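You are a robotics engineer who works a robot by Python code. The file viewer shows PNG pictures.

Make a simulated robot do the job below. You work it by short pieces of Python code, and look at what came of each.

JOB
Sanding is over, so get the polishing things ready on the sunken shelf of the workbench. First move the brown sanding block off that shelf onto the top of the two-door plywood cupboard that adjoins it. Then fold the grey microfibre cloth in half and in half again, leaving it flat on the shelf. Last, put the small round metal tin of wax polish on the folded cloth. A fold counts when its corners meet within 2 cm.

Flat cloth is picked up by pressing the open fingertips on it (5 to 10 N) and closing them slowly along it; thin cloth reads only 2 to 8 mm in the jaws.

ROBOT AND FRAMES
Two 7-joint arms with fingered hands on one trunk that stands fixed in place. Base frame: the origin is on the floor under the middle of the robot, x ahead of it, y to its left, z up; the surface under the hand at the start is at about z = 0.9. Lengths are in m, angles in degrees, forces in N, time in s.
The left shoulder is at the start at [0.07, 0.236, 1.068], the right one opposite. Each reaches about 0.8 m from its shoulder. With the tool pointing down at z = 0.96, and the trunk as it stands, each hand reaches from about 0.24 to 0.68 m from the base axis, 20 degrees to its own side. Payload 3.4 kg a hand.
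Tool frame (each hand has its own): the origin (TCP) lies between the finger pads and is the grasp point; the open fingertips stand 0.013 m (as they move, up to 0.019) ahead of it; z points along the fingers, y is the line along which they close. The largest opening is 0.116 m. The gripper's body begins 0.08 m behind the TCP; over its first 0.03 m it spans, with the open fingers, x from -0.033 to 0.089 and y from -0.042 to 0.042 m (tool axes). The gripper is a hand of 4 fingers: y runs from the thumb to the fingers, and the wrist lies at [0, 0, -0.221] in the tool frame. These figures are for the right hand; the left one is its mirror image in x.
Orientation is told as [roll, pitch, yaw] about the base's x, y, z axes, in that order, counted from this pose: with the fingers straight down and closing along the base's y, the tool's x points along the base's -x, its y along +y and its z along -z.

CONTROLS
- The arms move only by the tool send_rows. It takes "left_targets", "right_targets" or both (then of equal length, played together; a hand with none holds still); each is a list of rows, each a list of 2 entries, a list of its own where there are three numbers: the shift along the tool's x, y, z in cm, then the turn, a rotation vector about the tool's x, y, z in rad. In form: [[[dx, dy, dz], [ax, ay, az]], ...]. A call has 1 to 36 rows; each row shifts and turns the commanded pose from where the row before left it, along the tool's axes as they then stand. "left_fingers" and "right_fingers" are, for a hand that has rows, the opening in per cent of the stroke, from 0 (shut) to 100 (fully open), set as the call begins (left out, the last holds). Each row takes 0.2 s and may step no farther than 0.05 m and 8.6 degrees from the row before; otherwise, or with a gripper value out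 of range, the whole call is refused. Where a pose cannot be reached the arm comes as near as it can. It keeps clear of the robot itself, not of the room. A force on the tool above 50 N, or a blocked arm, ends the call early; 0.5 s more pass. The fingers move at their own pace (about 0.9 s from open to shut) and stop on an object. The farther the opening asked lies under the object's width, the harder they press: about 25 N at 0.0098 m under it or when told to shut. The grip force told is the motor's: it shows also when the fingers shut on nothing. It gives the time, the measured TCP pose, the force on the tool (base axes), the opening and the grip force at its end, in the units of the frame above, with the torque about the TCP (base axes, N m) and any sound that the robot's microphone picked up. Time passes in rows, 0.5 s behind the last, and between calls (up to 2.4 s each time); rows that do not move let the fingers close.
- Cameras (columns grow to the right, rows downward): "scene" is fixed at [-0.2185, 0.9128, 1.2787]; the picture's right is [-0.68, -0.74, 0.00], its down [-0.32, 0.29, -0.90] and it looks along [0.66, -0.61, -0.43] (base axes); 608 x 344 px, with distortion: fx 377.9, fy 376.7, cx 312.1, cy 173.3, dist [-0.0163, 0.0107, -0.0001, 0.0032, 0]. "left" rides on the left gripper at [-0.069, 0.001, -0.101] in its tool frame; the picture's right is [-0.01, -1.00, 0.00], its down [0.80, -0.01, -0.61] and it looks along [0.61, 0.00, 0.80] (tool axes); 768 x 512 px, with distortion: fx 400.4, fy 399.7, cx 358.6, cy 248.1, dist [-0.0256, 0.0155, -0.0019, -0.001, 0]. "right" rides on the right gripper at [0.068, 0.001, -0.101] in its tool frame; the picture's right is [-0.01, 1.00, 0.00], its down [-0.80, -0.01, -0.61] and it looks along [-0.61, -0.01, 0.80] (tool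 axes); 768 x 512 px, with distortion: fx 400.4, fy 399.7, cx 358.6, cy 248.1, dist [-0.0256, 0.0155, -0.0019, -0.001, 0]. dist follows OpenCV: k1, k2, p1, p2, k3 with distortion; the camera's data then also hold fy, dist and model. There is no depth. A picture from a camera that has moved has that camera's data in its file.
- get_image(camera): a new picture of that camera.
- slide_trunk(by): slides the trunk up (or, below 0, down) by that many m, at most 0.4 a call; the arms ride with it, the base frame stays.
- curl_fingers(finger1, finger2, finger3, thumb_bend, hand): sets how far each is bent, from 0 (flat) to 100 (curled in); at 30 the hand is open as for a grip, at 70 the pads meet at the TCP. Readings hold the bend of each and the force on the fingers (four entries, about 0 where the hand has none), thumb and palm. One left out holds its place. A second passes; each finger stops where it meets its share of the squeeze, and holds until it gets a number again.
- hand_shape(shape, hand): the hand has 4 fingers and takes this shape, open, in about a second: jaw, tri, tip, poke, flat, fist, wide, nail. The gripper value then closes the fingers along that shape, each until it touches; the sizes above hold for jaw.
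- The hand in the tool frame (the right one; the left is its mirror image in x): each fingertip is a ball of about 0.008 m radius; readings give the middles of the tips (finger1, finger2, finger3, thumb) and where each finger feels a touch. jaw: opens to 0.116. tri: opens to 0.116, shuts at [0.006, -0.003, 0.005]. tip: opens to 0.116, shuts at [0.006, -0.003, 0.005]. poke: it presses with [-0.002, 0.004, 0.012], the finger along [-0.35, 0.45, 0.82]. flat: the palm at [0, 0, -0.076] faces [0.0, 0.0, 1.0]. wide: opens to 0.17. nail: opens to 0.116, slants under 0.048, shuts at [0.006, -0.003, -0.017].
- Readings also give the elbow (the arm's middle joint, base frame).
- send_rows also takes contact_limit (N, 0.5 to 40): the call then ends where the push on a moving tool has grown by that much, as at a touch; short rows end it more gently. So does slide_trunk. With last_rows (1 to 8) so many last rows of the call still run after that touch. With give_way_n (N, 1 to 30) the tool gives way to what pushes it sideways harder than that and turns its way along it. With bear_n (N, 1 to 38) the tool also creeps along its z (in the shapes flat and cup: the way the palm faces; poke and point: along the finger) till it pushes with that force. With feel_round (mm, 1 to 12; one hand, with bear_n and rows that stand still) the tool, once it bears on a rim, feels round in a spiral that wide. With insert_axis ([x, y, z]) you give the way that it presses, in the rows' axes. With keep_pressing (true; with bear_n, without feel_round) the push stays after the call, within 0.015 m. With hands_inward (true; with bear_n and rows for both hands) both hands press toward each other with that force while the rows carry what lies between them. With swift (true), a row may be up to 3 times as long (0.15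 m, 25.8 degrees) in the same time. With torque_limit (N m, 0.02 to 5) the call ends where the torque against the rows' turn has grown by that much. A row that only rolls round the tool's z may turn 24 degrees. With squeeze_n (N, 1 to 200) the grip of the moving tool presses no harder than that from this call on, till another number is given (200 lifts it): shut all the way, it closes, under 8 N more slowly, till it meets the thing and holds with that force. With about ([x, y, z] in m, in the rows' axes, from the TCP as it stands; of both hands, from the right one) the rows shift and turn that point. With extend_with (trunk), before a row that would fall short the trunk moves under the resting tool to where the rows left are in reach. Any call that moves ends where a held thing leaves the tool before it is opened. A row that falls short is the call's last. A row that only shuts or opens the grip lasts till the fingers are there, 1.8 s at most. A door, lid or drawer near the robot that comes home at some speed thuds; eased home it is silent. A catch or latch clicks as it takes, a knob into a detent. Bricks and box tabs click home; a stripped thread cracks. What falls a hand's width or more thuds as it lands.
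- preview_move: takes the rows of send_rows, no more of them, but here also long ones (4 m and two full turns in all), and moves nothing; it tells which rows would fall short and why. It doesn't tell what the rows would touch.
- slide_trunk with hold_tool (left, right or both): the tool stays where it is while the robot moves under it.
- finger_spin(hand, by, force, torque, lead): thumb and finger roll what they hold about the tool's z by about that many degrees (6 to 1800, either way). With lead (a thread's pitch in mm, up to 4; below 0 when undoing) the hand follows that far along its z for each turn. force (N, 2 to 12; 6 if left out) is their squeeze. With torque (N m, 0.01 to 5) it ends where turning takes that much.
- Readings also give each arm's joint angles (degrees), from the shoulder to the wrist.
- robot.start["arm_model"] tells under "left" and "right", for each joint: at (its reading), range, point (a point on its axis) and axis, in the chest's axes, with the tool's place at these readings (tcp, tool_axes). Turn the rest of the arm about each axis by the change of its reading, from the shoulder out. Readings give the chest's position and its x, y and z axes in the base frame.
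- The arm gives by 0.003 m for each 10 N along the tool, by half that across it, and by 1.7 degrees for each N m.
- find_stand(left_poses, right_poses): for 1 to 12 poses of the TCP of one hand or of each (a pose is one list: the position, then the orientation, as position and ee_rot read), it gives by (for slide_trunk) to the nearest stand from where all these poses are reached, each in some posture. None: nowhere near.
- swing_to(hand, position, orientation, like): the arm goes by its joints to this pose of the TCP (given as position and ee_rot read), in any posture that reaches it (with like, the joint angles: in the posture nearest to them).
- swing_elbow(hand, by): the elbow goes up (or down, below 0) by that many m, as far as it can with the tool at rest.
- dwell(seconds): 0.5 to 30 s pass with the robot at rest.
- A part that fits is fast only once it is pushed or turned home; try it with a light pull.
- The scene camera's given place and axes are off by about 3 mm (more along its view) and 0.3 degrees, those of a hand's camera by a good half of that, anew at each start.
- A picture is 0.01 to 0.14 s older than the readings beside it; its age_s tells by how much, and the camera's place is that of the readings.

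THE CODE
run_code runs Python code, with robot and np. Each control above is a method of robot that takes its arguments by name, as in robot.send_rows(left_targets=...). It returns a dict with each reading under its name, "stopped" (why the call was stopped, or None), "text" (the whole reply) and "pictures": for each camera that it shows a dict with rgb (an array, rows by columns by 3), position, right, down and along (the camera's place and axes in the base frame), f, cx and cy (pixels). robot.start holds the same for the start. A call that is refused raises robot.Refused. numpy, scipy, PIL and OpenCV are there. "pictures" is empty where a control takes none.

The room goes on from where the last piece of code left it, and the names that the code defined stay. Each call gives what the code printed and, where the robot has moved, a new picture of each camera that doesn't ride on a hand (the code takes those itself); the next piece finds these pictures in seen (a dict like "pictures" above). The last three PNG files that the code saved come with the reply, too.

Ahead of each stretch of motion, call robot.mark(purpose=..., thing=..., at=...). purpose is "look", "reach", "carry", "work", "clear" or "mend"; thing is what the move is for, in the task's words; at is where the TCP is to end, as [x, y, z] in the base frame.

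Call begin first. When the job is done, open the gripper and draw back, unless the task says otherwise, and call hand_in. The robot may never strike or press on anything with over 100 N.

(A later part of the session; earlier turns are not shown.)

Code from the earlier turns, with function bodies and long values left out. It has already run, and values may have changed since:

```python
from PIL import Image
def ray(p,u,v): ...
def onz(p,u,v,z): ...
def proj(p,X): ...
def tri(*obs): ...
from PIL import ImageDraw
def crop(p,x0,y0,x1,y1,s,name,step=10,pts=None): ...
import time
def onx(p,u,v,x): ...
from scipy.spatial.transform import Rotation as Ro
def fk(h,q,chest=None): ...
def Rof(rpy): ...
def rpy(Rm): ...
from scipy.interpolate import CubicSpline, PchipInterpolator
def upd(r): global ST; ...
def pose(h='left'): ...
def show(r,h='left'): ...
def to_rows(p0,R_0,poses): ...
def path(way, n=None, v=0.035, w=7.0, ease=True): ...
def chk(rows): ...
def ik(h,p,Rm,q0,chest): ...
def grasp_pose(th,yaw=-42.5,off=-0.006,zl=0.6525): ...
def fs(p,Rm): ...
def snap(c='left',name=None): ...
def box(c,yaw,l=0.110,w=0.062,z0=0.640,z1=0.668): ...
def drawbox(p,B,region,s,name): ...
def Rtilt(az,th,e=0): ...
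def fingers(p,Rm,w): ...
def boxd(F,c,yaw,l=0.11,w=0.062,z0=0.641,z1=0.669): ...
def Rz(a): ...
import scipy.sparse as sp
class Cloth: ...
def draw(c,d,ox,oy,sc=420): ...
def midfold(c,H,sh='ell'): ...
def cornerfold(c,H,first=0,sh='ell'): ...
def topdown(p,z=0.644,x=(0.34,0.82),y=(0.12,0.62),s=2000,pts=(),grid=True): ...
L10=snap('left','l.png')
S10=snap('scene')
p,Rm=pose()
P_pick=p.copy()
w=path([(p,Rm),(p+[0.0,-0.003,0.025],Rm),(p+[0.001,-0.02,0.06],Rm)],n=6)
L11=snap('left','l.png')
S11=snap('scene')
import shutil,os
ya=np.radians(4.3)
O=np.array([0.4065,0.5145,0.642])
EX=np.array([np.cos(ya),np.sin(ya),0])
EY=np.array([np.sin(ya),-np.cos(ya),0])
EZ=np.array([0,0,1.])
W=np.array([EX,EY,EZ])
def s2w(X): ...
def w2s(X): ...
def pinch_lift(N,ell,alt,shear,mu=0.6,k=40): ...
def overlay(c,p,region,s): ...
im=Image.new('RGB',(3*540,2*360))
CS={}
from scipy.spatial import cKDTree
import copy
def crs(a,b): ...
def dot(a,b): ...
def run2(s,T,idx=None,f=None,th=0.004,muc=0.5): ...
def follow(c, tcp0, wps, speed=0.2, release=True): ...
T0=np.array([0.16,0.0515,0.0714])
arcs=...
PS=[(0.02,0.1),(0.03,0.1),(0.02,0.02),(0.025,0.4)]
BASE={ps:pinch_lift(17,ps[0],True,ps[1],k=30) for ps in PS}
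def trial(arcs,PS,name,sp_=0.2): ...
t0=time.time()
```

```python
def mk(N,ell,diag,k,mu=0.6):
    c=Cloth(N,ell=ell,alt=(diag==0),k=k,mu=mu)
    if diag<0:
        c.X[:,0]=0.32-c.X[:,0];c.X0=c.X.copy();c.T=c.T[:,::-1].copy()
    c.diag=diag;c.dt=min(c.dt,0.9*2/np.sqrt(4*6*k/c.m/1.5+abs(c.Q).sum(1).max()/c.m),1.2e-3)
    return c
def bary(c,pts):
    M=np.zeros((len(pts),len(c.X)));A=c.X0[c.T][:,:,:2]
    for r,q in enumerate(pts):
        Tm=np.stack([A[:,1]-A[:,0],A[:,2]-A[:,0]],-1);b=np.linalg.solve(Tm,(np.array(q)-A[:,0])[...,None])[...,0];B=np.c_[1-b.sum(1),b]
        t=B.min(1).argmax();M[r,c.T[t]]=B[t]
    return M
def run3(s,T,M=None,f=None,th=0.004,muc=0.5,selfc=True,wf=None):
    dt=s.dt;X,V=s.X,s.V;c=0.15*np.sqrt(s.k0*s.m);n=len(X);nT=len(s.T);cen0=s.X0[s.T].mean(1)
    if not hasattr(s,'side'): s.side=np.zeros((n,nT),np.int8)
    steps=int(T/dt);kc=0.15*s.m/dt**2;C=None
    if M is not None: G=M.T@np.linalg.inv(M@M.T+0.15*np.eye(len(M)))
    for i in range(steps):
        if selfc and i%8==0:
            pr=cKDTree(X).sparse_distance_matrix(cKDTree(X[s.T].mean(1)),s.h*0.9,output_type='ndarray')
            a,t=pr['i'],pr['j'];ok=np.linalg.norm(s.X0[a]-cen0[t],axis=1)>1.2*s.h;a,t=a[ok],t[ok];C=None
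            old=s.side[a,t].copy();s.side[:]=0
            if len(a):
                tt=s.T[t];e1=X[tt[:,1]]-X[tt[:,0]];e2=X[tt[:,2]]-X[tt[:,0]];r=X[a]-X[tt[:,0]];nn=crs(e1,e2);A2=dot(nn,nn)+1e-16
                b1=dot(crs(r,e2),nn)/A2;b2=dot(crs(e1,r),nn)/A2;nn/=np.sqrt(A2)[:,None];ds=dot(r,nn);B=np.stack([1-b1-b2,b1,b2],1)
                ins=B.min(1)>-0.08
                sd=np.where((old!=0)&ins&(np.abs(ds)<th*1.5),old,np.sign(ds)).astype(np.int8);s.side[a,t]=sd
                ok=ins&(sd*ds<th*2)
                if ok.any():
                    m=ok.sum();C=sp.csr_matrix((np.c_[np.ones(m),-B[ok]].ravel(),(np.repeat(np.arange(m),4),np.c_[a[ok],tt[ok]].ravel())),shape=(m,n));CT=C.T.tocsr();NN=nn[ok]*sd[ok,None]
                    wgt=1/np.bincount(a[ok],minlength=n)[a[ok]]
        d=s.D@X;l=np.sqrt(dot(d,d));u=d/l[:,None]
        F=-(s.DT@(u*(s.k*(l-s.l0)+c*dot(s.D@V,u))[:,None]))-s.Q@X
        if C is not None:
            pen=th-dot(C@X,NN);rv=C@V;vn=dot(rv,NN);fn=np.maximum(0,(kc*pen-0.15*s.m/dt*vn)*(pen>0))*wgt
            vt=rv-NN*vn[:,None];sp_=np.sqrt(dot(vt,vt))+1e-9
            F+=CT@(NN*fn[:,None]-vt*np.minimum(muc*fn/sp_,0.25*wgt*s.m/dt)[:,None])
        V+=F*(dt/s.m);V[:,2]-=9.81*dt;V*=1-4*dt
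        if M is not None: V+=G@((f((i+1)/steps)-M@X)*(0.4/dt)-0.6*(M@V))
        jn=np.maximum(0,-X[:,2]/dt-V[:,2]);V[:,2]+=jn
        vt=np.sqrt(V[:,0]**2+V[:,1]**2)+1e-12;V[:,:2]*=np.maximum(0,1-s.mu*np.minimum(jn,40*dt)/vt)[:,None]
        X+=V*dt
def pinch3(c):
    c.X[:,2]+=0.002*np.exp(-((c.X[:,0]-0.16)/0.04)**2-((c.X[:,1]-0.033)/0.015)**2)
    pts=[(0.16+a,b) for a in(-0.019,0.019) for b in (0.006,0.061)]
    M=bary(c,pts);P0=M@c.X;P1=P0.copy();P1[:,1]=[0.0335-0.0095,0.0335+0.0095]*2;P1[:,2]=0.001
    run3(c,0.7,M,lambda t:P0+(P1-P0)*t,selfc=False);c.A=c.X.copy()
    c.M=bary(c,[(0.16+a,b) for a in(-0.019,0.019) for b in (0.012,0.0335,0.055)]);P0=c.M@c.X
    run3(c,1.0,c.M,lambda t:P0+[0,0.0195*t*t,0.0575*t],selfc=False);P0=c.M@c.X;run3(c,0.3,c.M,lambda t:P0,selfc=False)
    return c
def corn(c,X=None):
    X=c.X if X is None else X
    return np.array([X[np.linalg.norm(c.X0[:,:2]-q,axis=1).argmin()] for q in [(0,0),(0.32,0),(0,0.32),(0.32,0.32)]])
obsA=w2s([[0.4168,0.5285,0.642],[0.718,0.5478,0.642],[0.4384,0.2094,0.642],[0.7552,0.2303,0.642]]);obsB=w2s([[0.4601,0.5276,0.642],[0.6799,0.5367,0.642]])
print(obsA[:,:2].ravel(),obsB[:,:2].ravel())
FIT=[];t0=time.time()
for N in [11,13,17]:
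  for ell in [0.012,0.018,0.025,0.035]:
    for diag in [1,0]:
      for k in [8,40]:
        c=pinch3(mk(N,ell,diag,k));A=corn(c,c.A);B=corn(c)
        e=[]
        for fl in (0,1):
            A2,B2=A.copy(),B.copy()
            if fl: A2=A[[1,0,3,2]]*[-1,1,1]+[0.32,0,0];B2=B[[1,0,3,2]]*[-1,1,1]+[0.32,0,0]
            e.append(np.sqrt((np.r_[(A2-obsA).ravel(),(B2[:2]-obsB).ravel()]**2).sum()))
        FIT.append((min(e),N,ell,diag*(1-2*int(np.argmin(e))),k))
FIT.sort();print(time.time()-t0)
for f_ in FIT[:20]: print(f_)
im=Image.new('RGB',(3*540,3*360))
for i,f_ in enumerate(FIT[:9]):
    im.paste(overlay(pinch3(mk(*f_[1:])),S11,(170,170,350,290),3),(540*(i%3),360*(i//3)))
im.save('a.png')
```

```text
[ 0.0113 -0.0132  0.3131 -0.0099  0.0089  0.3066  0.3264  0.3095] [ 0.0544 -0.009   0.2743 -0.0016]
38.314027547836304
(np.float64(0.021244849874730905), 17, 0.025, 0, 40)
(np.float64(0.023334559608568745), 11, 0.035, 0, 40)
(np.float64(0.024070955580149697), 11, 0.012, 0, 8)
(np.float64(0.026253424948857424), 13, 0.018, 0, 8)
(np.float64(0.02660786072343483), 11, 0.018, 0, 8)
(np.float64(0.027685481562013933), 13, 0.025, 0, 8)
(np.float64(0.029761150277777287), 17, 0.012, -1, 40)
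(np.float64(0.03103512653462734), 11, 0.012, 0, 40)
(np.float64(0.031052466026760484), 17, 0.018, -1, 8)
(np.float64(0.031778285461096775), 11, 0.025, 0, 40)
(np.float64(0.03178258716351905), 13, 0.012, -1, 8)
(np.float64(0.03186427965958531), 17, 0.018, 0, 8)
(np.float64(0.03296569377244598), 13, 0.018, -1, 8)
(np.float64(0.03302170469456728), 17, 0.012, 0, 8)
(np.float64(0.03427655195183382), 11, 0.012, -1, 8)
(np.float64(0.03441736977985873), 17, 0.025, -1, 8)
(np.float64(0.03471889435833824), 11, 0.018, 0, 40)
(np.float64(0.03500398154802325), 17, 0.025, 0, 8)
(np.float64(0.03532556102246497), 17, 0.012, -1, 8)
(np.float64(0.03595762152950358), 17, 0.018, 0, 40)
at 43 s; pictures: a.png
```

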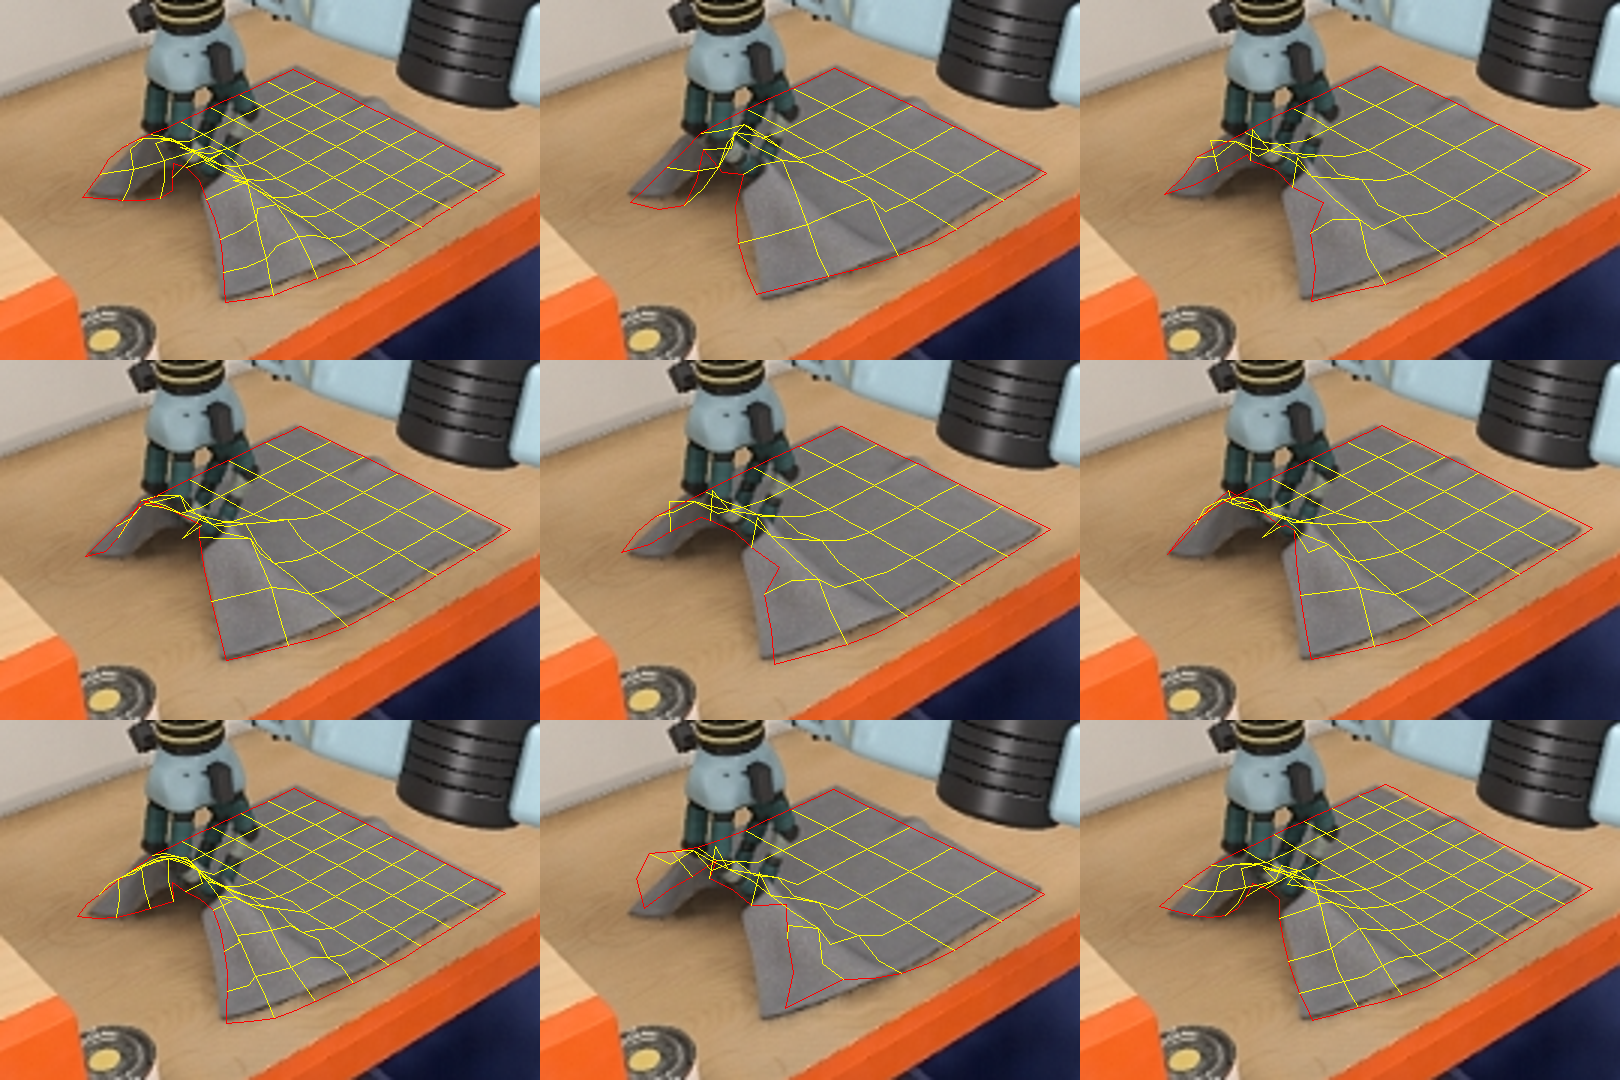

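```python
def follow3(c,tcp0,wps,speed=0.2,release=True,tail=0.2):
    A=np.array([[*tcp0,0,0]]+[list(w_)+[0]*(5-len(w_)) for w_ in wps],float)
    s_=np.r_[0,np.cumsum(np.maximum(np.linalg.norm(np.diff(A[:,:3],axis=0),axis=1),np.abs(np.diff(A[:,3:],axis=0)).max(1)*0.002))]
    G=PchipInterpolator(s_,A)(np.linspace(0,s_[-1],2001));Rs=Ro.from_euler('xz',np.c_[-G[:,3],G[:,4]],degrees=True).as_matrix()
    rel=c.M@c.X-tcp0
    def f(t):
        t=(0.3*t+0.7*(3*t*t-2*t**3))*2000;k=min(int(t),1999);a=t-k
        return (G[k,:3]*(1-a)+G[k+1,:3]*a)+rel@(Rs[k]*(1-a)+Rs[k+1]*a).T
    run3(c,s_[-1]/speed,c.M,f);run3(c,tail,c.M,lambda t:f(1))
    if release: run3(c,0.6)
def draw(c,d,ox,oy,sc=420):
    X=c.X;nz=crs(X[c.T[:,1]]-X[c.T[:,0]],X[c.T[:,2]]-X[c.T[:,0]])[:,2];order=np.argsort(X[c.T][:,:,2].mean(1)+1e-4*(nz<0))
    for k in order:
        d.polygon([(ox+20+X[i,0]*sc,oy+20+X[i,1]*sc) for i in c.T[k]],fill=(200,200,200) if nz[k]>0 else (120,160,230),outline=(120,120,120))
    for q,col in list(zip(corn(c),['red','orange','green','green']))[::-1]:
        x,y=ox+20+q[0]*sc,oy+20+q[1]*sc;d.ellipse([x-3,y-3,x+3,y+3],fill=col)
ENS=[(17,0.025,0,40),(13,0.018,0,8),(17,0.018,-1,8),(13,0.018,-1,40),(13,0.012,-1,8)]
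BASE={e:pinch3(mk(*e)) for e in ENS}
T0=np.array([0.16,0.053,0.0714])
def trial(arcs,ENS,name):
    im=Image.new('RGB',(200*len(arcs),190*len(ENS)),'white');d=ImageDraw.Draw(im)
    for a,ps in enumerate(ENS):
        for b,(nm,(sp_,wp)) in enumerate(arcs.items()):
            c=copy.deepcopy(BASE[ps]);follow3(c,T0,wp,sp_);draw(c,d,200*b+5,190*a-10,450);d.text((200*b+5,190*a+3),f'{nm} {ps} {c.X[:,2].max():.3f}',fill='black')
    im.save(name)
arcs={'vlow':(0.2,[(0.16,0.11,0.04,30),(0.16,0.2,0.035,50),(0.16,0.27,0.03,50)]),
 'low':(0.2,[(0.16,0.11,0.065,40),(0.16,0.2,0.055,55),(0.16,0.27,0.03,50)]),
 'low90':(0.2,[(0.16,0.08,0.06,70),(0.16,0.16,0.06,90),(0.16,0.27,0.04,60)]),
 'fastlow':(0.5,[(0.16,0.11,0.065,15),(0.16,0.2,0.055,30),(0.16,0.27,0.03,40)]),
 'mid':(0.2,[(0.16,0.10,0.10,30),(0.16,0.18,0.11,55),(0.16,0.25,0.07,55),(0.16,0.27,0.03,50)]),
 'over':(0.2,[(0.16,0.11,0.05,30),(0.16,0.25,0.045,50),(0.16,0.36,0.04,50),(0.16,0.30,0.10,50),(0.16,0.27,0.03,50)])}
t0=time.time();trial(arcs,ENS,'a.png');print(time.time()-t0)
```

```text
59.821948528289795
at 43 s; pictures: a.png
```

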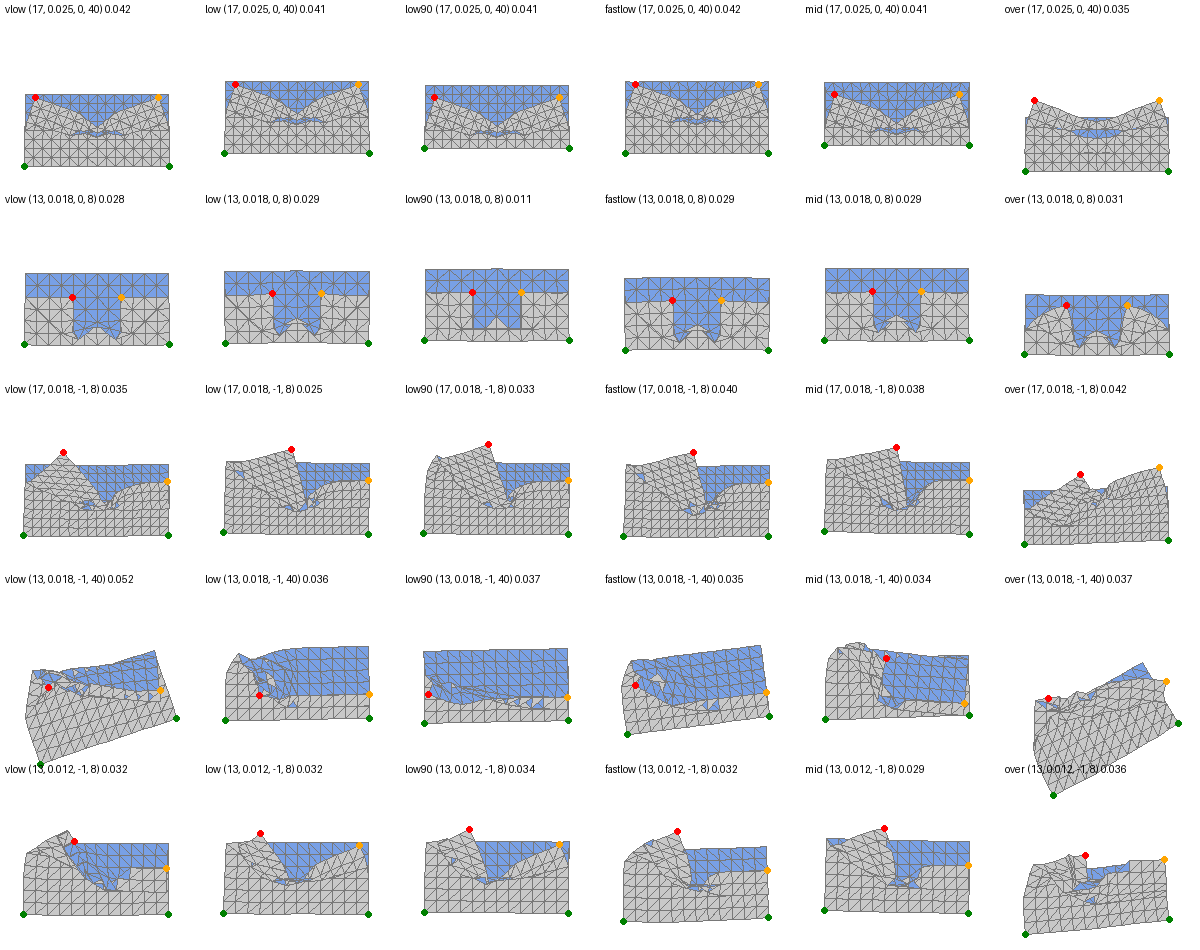

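```python
def carry(c,mat,tgt,H,zend=0.012,speed=0.22,bow=(0,0),muc=0.6,shape=1.0,rel=0.5):
    M=bary(c,mat);P0=M@c.X;P0m=P0.mean(0);dl=np.array([tgt[0]-P0m[0],tgt[1]-P0m[1],0])
    u=np.linspace(0,1,400);a=shape*(1-np.cos(np.pi*u))/2+(1-shape)*u
    G=np.outer(a,dl)+np.outer(np.sin(np.pi*u),[0,0,H])+np.outer(np.sin(np.pi*a),[*bow,0])+np.outer(u,[0,0,zend-P0m[2]])
    s_=np.r_[0,np.cumsum(np.linalg.norm(np.diff(G,axis=0),axis=1))];ss=np.linspace(0,s_[-1],3001);G=np.stack([np.interp(ss,s_,G[:,k]) for k in range(3)],1)
    def f(t):
        t=(0.4*t+0.6*(3*t*t-2*t**3))*3000;k=min(int(t),2999);return P0+G[k]+(G[k+1]-G[k])*(t-k)
    run3(c,s_[-1]/speed,M,f,muc=muc);run3(c,0.1,M,lambda t:f(1),muc=muc);run3(c,rel,muc=muc)
def inset(c,q,d=0.012):
    q=np.array(q,float);return q+d*np.sign(0.16-q)
def mpos(c,q): return (bary(c,[q])@c.X)[0]
ENS=[(15,0.014,1,15,0.7),(15,0.014,-1,15,0.7),(13,0.018,0,8,0.7),(17,0.02,0,25,0.5),(13,0.012,1,30,0.5)]
VAR={'H.08':(0.08,0.08,0),'H.13':(0.13,0.10,0),'H.16':(0.16,0.14,0)}
im=Image.new('RGB',(200*2*len(VAR),200*len(ENS)),'white');d=ImageDraw.Draw(im);t0=time.time()
for a,e in enumerate(ENS):
    for b,(nm,(H1,H2,bw)) in enumerate(VAR.items()):
        c=mk(*e)
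        carry(c,[inset(c,(0,0))],mpos(c,inset(c,(0,0.32)))[:2],H1,muc=e[4]);draw(c,d,400*b+5,200*a,450);d.text((400*b+5,200*a+3),f'{nm} {e}',fill='black')
        carry(c,[inset(c,(0.32,0))],mpos(c,inset(c,(0.32,0.32)))[:2],H2,muc=e[4]);draw(c,d,400*b+205,200*a,450)
im.save('a.png');print(time.time()-t0)
```

```text
60.745121002197266
at 43 s; pictures: a.png
```

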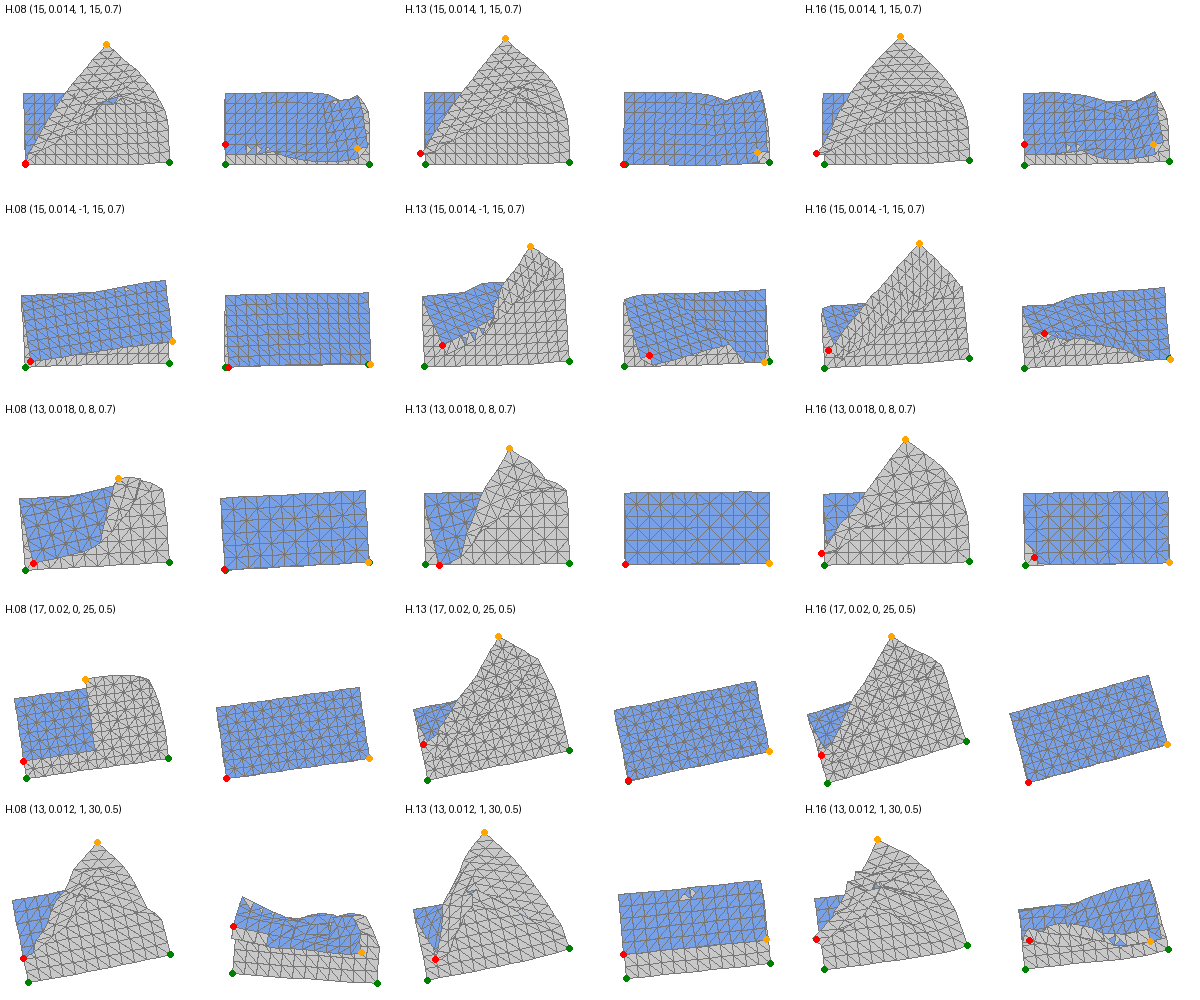

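```python
def folded(e):
    c=mk(*e);M=bary(c,[(x,0.0) for x in np.linspace(0,0.32,9)]);P0=M@c.X
    def f(t):
        t=3*t*t-2*t**3;return P0+[0,0.16*(1-np.cos(np.pi*t)),0.12*np.sin(np.pi*t)+0.008*t]
    run3(c,2,M,f,muc=e[4]);run3(c,0.5,muc=e[4]);return c
FB={e:folded(e) for e in ENS}
def f2(c,e,yy,H,dx=0.015):
    mat=[(dx,yy),(dx,0.32-yy)];tg=mpos(c,(0.32-dx,yy))[:2];carry(c,mat,tg,H,zend=0.02,muc=e[4])
V2={'mid H.07':(0.08,0.07),'mid H.12':(0.08,0.12),'q H.07':(0.05,0.07),'q H.12':(0.05,0.12),'cor H.07':(0.015,0.07),'cor H.12':(0.015,0.12)}
im=Image.new('RGB',(200*len(V2),200*len(ENS)),'white');d=ImageDraw.Draw(im);t0=time.time()
for a,e in enumerate(ENS):
    for b,(nm,(yy,H)) in enumerate(V2.items()):
        c=copy.deepcopy(FB[e]);f2(c,e,yy,H);draw(c,d,200*b-50,200*a-60,600);C_=corn(c)
        d.text((200*b+5,200*a+3),f'{nm} {e}\n{max(np.linalg.norm((x-y)[:2]) for x in C_ for y in C_):.3f} z{c.X[:,2].max():.3f}',fill='black')
im.save('a.png');print(time.time()-t0)
```

```text
74.84303545951843
at 43 s; pictures: a.png
```

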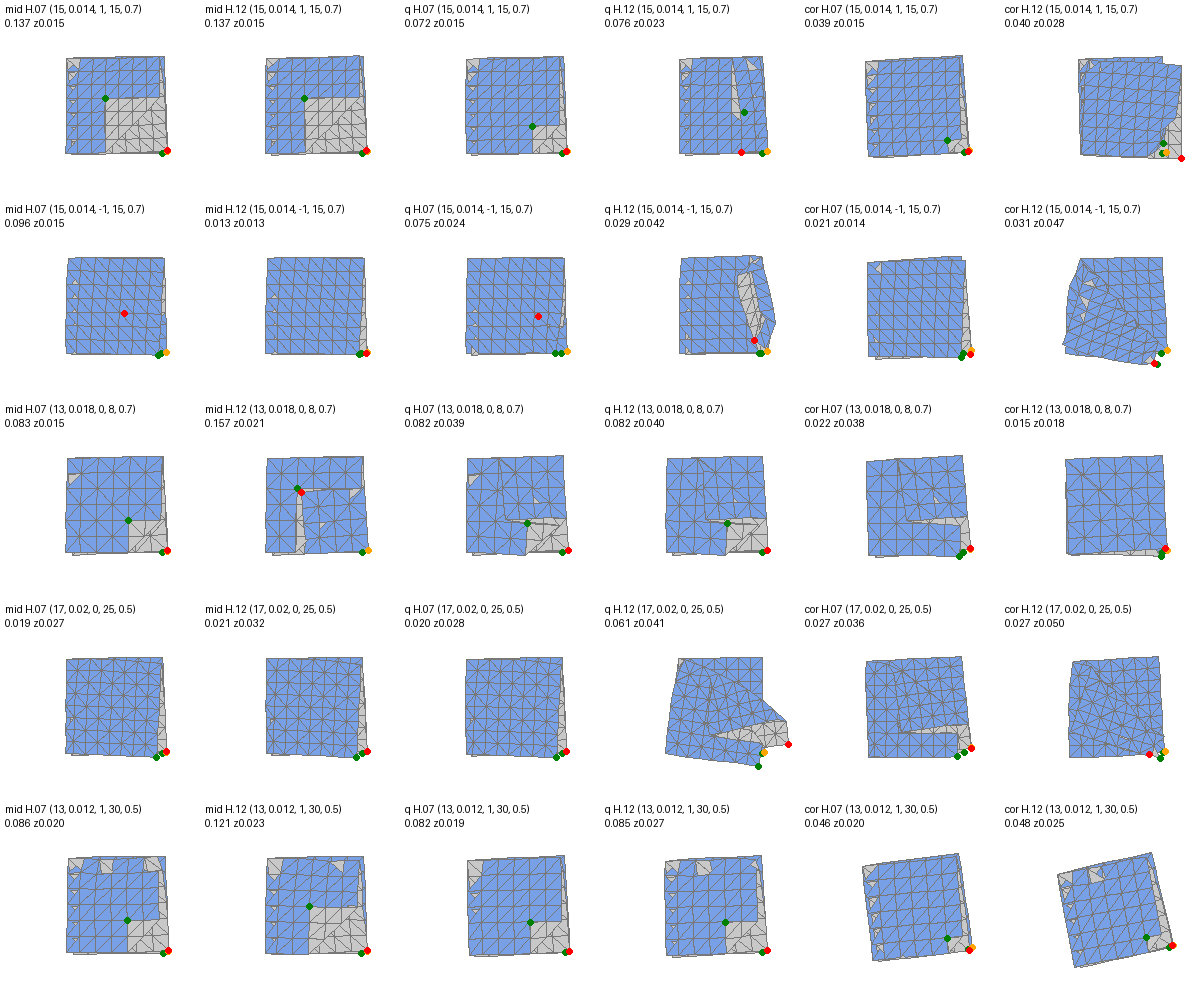

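```python
def enh(p,region,s,name,lo=50,hi=170):
    x0,y0,x1,y1=region;g=p['rgb'][y0:y1,x0:x1].astype(np.float32)
    Image.fromarray(np.clip((g-lo)/(hi-lo)*255,0,255).astype(np.uint8)).resize(((x1-x0)*s,(y1-y0)*s),Image.BICUBIC).save(name)
def avg(c,n=6):
    ps=[snap(c) for _ in range(n)];p=dict(ps[0]);p['rgb']=np.mean([q['rgb'] for q in ps],0).round().astype(np.uint8);return p
Sa=avg('scene');La=avg('left')
enh(L10,(200,0,520,460),3,'a.png',40,160);enh(La,(180,0,560,400),3,'b.png',40,160);enh(Sa,(190,180,345,280),9,'c.png',60,170)
```

```text
at 47 s; pictures: a.png, b.png, c.png
```

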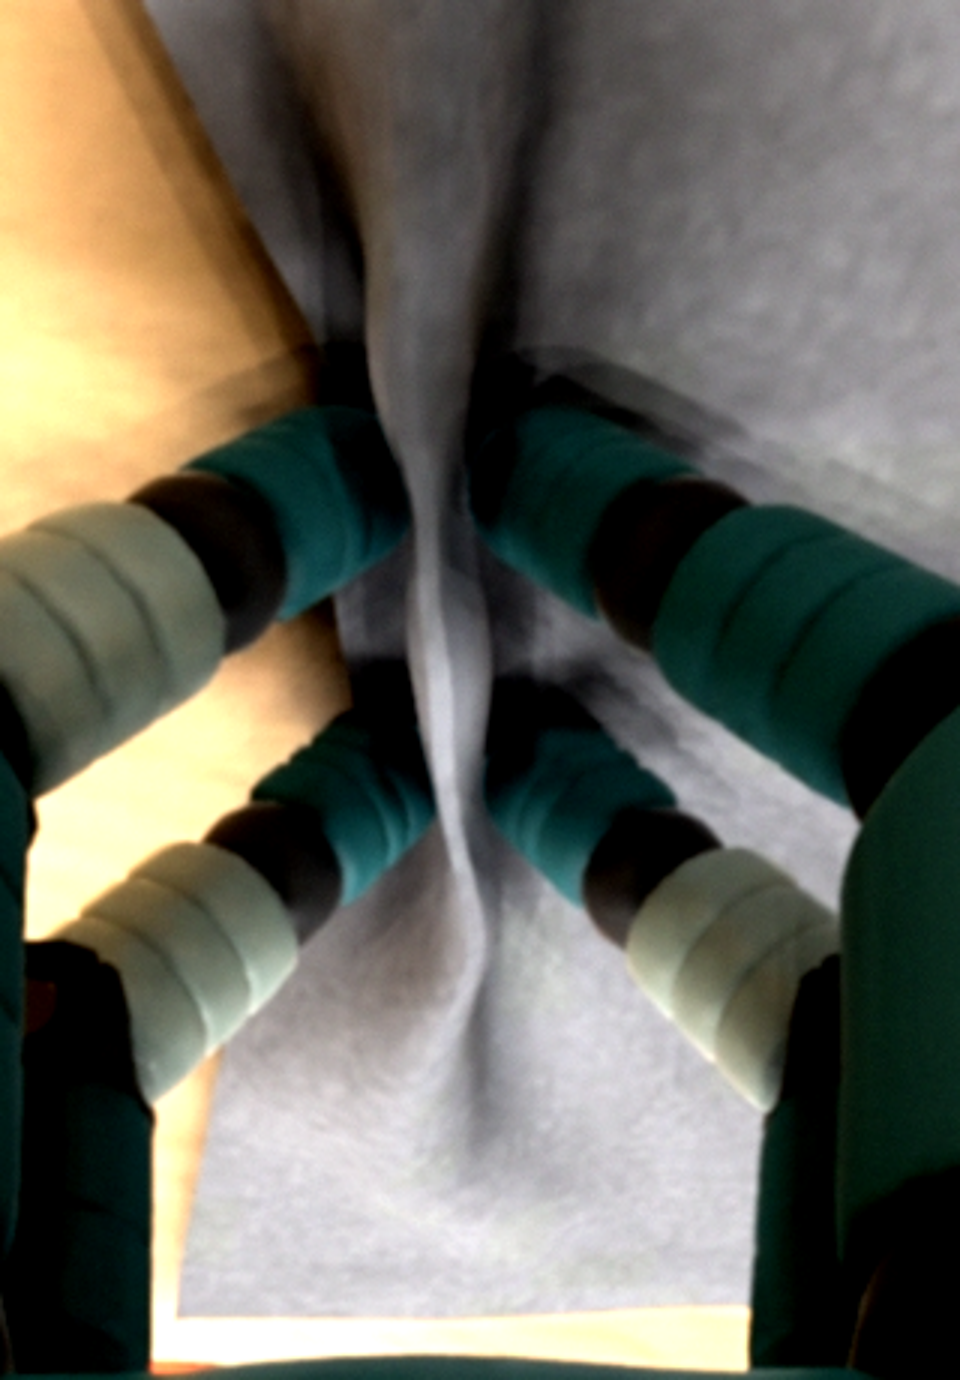

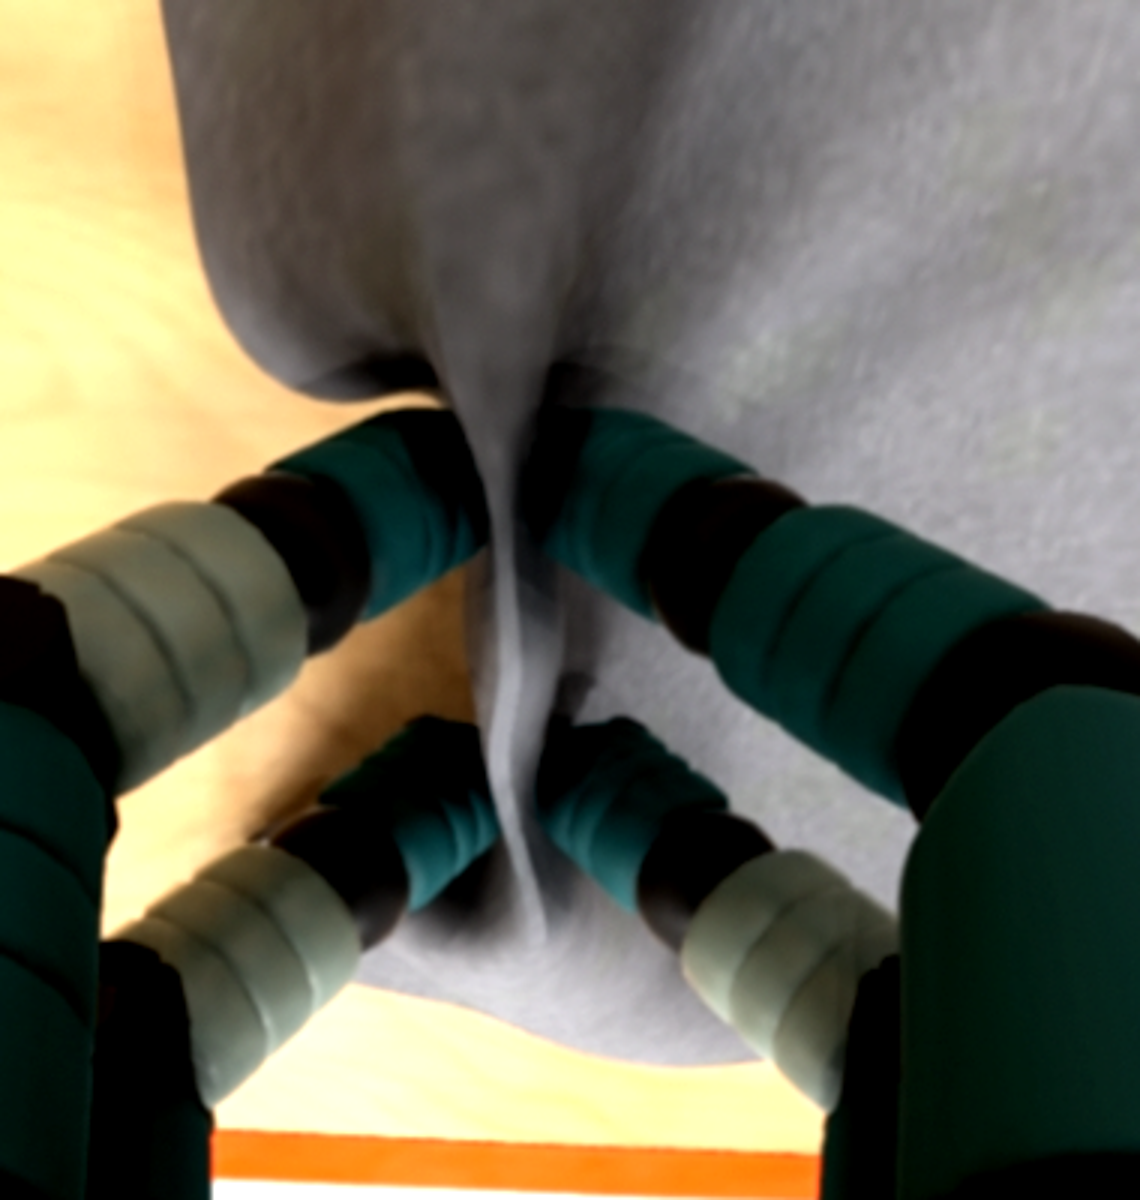

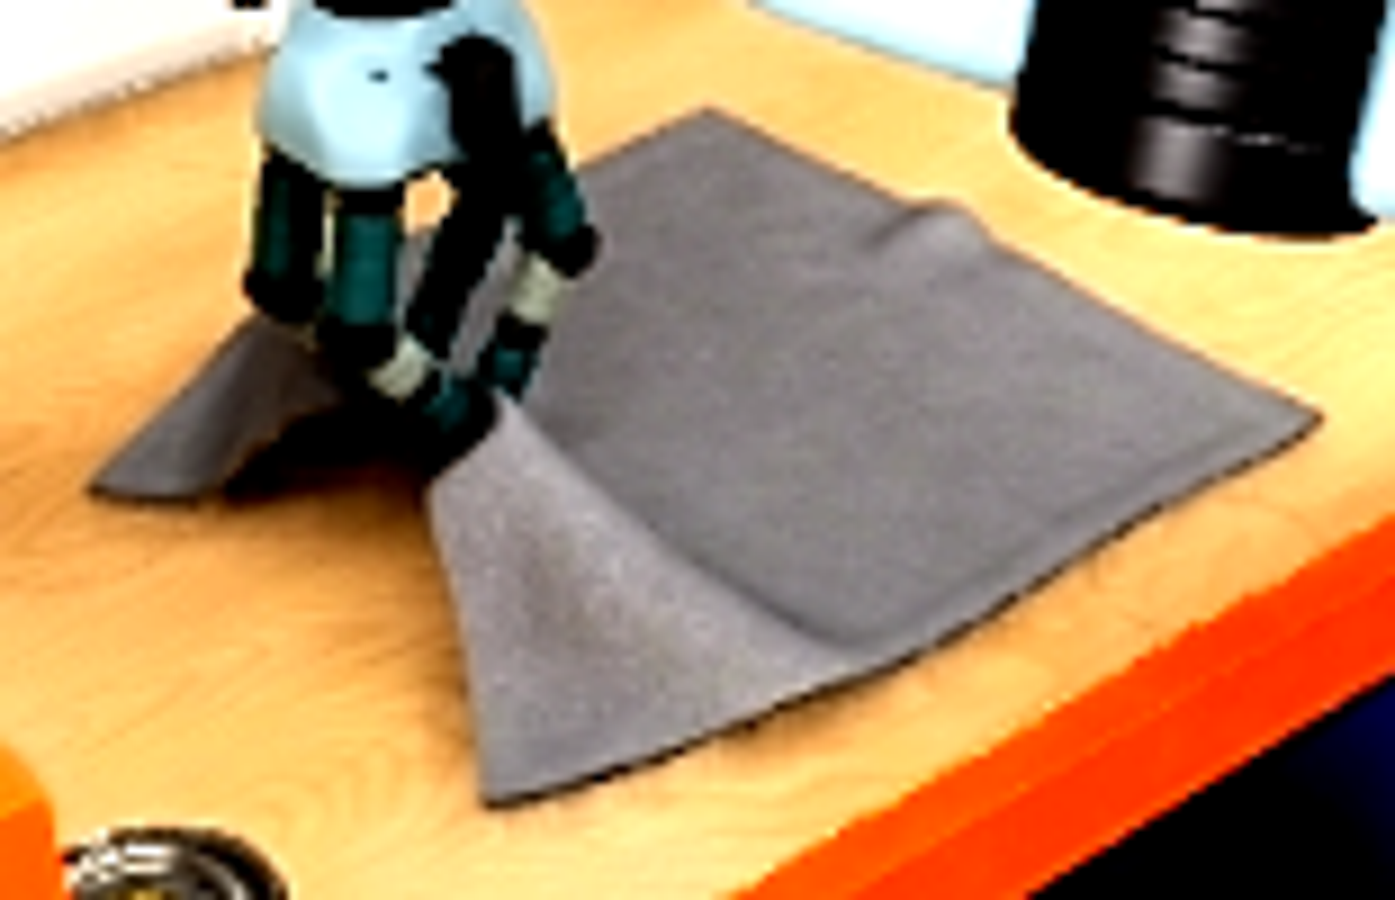

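```python
SRC=r'''
import numpy as np, scipy.sparse as sp
from scipy.spatial import cKDTree
def crs(a,b):
    o=np.empty_like(a);o[0]=a[1]*b[2]-a[2]*b[1];o[1]=a[2]*b[0]-a[0]*b[2];o[2]=a[0]*b[1]-a[1]*b[0];return o
def dot(a,b): return a[0]*b[0]+a[1]*b[1]+a[2]*b[2]
class C2:
    def __init__(s,N=21,ell=0.016,k=12,shear=0.3,mu=0.6,muc=0.6,rho=0.3):
        s.N=N;h=s.h=0.32/(N-1);g=np.arange(N)*h;s.X=np.array([[a,b,0] for a in g for b in g],float).T.copy();s.X0=s.X.copy();s.V=s.X*0;n=s.n=N*N;T=[]
        for i in range(N-1):
            for j in range(N-1):
                a,b,c,d=i*N+j,(i+1)*N+j,(i+1)*N+j+1,i*N+j+1
                T+=[(a,b,d),(b,c,d)] if (i+j)%2 else [(a,b,c),(a,c,d)]
        s.T=np.array(T);E={}
        for t in T:
            for u in range(3): E[(t[u],t[(u+1)%3])]=t[(u+2)%3]
        e=np.array(sorted({tuple(sorted(x)) for x in E}));s.e0,s.e1=e.T;m=len(e)
        s.DT=sp.csr_matrix((np.r_[np.ones(m),-np.ones(m)],(np.r_[e[:,1],e[:,0]],np.r_[np.arange(m),np.arange(m)])),shape=(n,m))
        d=s.X[:,s.e1]-s.X[:,s.e0];s.l0=np.sqrt(dot(d,d));s.k=np.where(s.l0>1.2*h,k*shear,k)
        H=np.array([(E[a,b],E[b,a],a,b) for a,b in E if a<b and (b,a) in E]);s.H=H.T.copy();m=len(H)
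        s.HT=sp.csr_matrix((np.ones(4*m),(s.H.ravel(),np.arange(4*m))),shape=(n,4*m))
        d=s.X[:,s.H[3]]-s.X[:,s.H[2]];s.kb=rho*9.81*ell**3*dot(d,d)/(h*h);s.th=np.zeros(m)
        s.m=rho*h*h;s.mu=mu;s.muc=muc;s.k0=k
        s.dt=min(1.5/np.sqrt((4*k+8*k*shear+130*rho*9.81*ell**3/h**2)/s.m),1e-3);s.side=np.zeros((n,len(T)),np.int8);s.cen0=s.X0[:,s.T].mean(2)
    def bend(s):
        X=s.X;x1,x2,x3,x4=[X[:,i] for i in s.H];E=x4-x3;a3,a4,b3,b4=x1-x3,x1-x4,x2-x3,x2-x4
        N1=crs(a3,a4);N2=crs(b4,b3);le=np.sqrt(dot(E,E));th=np.arctan2(dot(crs(N1,N2),E)/le,dot(N1,N2))
        th=th+2*np.pi*np.round((s.th-th)/(2*np.pi));th=np.clip(th,-3.6,3.6);s.th=th
        N1*=s.kb*th/(dot(N1,N1)+0.02*s.h**4);N2*=s.kb*th/(dot(N2,N2)+0.02*s.h**4);E/=le
        return (s.HT@np.concatenate([le*N1,le*N2,dot(a4,E)*N1+dot(b4,E)*N2,-dot(a3,E)*N1-dot(b3,E)*N2],1).T).T
    def bary(s,pts):
        M=np.zeros((len(pts),s.n));A=s.X0.T[s.T][:,:,:2];Tm=np.stack([A[:,1]-A[:,0],A[:,2]-A[:,0]],-1)
        for r,q in enumerate(pts):
            b=np.linalg.solve(Tm,(np.array(q)-A[:,0])[...,None])[...,0];B=np.c_[1-b.sum(1),b];t=B.min(1).argmax();M[r,s.T[t]]=B[t]
        return M
    def pos(s,pts): return s.bary(pts)@s.X.T
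    def run(s,T,M=None,f=None,th=0.003,selfc=True):
        dt=s.dt;X,V=s.X,s.V;c=0.04*s.m/dt;n=s.n;steps=int(T/dt);kc=0.15*s.m/dt**2;C=None
        if M is not None: G=M.T@np.linalg.inv(M@M.T+0.15*np.eye(len(M)))
        for i in range(steps):
            if selfc and i%12==0:
                pr=cKDTree(X.T).sparse_distance_matrix(cKDTree(X[:,s.T].mean(2).T),s.h*0.85,output_type='ndarray')
                a,t=pr['i'],pr['j'];d=s.X0[:,a]-s.cen0[:,t];ok=dot(d,d)>(1.2*s.h)**2;a,t=a[ok],t[ok];C=None
                old=s.side[a,t].copy();s.side[:]=0
                if len(a):
                    tt=s.T[t];x0=X[:,tt[:,0]];e1=X[:,tt[:,1]]-x0;e2=X[:,tt[:,2]]-x0;r=X[:,a]-x0;nn=crs(e1,e2);A2=dot(nn,nn)+1e-16
                    b1=dot(crs(r,e2),nn)/A2;b2=dot(crs(e1,r),nn)/A2;nn/=np.sqrt(A2);ds=dot(r,nn);B=np.stack([1-b1-b2,b1,b2],1);ins=B.min(1)>-0.1
                    sd=np.where((old!=0)&ins&(np.abs(ds)<th*1.5),old,np.sign(ds)).astype(np.int8);s.side[a,t]=sd;ok=ins&(sd*ds<th*2)
                    if ok.any():
                        m=ok.sum();C=sp.csr_matrix((np.c_[np.ones(m),-B[ok]].ravel(),np.c_[a[ok],tt[ok]].ravel(),np.arange(m+1)*4),shape=(m,n));CT=C.T.tocsr();NN=nn[:,ok]*sd[ok];wgt=1/np.bincount(a[ok],minlength=n)[a[ok]]
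            d=X[:,s.e1]-X[:,s.e0];l=np.sqrt(dot(d,d));u=d/l
            F=-(s.DT@(u*(s.k*(l-s.l0)+c*dot(V[:,s.e1]-V[:,s.e0],u))).T).T-s.bend()
            if C is not None:
                pen=th-dot((C@X.T).T,NN);rv=(C@V.T).T;vn=dot(rv,NN);fn=np.maximum(0,(kc*pen-0.15*s.m/dt*vn)*(pen>0))*wgt
                vt=rv-NN*vn;q=np.sqrt(dot(vt,vt))+1e-9;F+=(CT@(NN*fn-vt*np.minimum(s.muc*fn/q,0.25*wgt*s.m/dt)).T).T
            V+=F*(dt/s.m);V[2]-=9.81*dt;V*=1-5*dt
            if M is not None: V+=(G@((f((i+1)/steps)-M@X.T)*(0.4/dt)-0.6*(M@V.T))).T
            jn=np.maximum(0,-X[2]/dt-V[2]);V[2]+=jn;vt=np.sqrt(V[0]**2+V[1]**2)+1e-12;V[:2]*=np.maximum(0,1-s.mu*np.minimum(jn,60*dt)/vt)
            X+=V*dt
'''
NS={};exec(SRC,NS);C2=NS['C2']
class View:
    def __init__(s,c): s.X=c.X.T.copy();s.X0=c.X0.T;s.T=c.T;s.N=c.N
def pinch4(c):
    X=c.X;X[2]+=0.002*np.exp(-((X[0]-0.16)/0.04)**2-((X[1]-0.033)/0.015)**2)
    M=c.bary([(0.16+a,b) for a in(-0.019,0.019) for b in (0.006,0.061)]);P0=M@X.T;P1=P0.copy();P1[:,1]=[0.0335-0.011,0.0335+0.011]*2;P1[:,2]=0.0
    c.run(0.5,M,lambda t:P0+(P1-P0)*t,selfc=False)
    c.M=c.bary([(0.16+a,b) for a in(-0.019,0.019) for b in (0.018,0.0335,0.049)]);P0=c.M@X.T;P1=np.array([(0.16+a,0.0335+b,z) for a in(-0.019,0.019) for b,z in((-0.002,0.009),(0,0.023),(0.002,0.009))])
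    c.run(0.2,c.M,lambda t:P0+(P1-P0)*t,selfc=False);c.A=View(c)
    c.run(0.8,c.M,lambda t:P1+[0,0.0195*t*t,0.0575*t],selfc=False);c.run(0.25,c.M,lambda t:P1+[0,0.0195,0.0575],selfc=False)
    return c
t0=time.time();B2={};im=Image.new('RGB',(3*540,2*360));im2=Image.new('RGB',(3*540,2*360))
for a,sh in enumerate([0.05,0.5]):
    for b,ell in enumerate([0.011,0.016,0.023]):
        c=pinch4(C2(21,ell,12,sh));B2[ell,sh]=c
        im.paste(overlay(View(c),S11,(170,170,350,290),3),(540*b,360*a));im2.paste(overlay(c.A,S10,(170,170,350,290),3),(540*b,360*a))
        print(ell,sh,c.dt,(corn(c.A)-obsA)[:,:2].ravel().round(3),(corn(View(c))[:2]-obsB)[:,:2].ravel().round(3),round(time.time()-t0))
im.save('a.png');im2.save('b.png')
```

```text
0.011 0.05 0.001 [-0.004  0.013 -0.     0.01  -0.009  0.013 -0.006  0.01 ] [ 0.032  0.1   -0.04   0.093] 3
0.016 0.05 0.001 [ 0.18   0.052 -0.17   0.028  0.15  -0.254 -0.162 -0.304] [ 0.108  0.05  -0.119  0.058] 6
0.023 0.05 0.001 [ 0.143  0.055 -0.15   0.045  0.138 -0.248 -0.14  -0.242] [ 0.107  0.062 -0.109  0.04 ] 9
0.011 0.5 0.001 [-0.006  0.01   0.002  0.007 -0.008  0.01  -0.007  0.007] [ 0.042  0.084 -0.051  0.077] 12
0.016 0.5 0.001 [ 0.181  0.061 -0.16   0.076  0.174 -0.257 -0.195 -0.268] [ 0.071  0.06  -0.107  0.07 ] 14
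0.023 0.5 0.001 [ 0.141  0.063 -0.146  0.05   0.132 -0.235 -0.146 -0.266] [ 0.072  0.064 -0.113  0.068] 17
at 47 s; pictures: a.png, b.png
```

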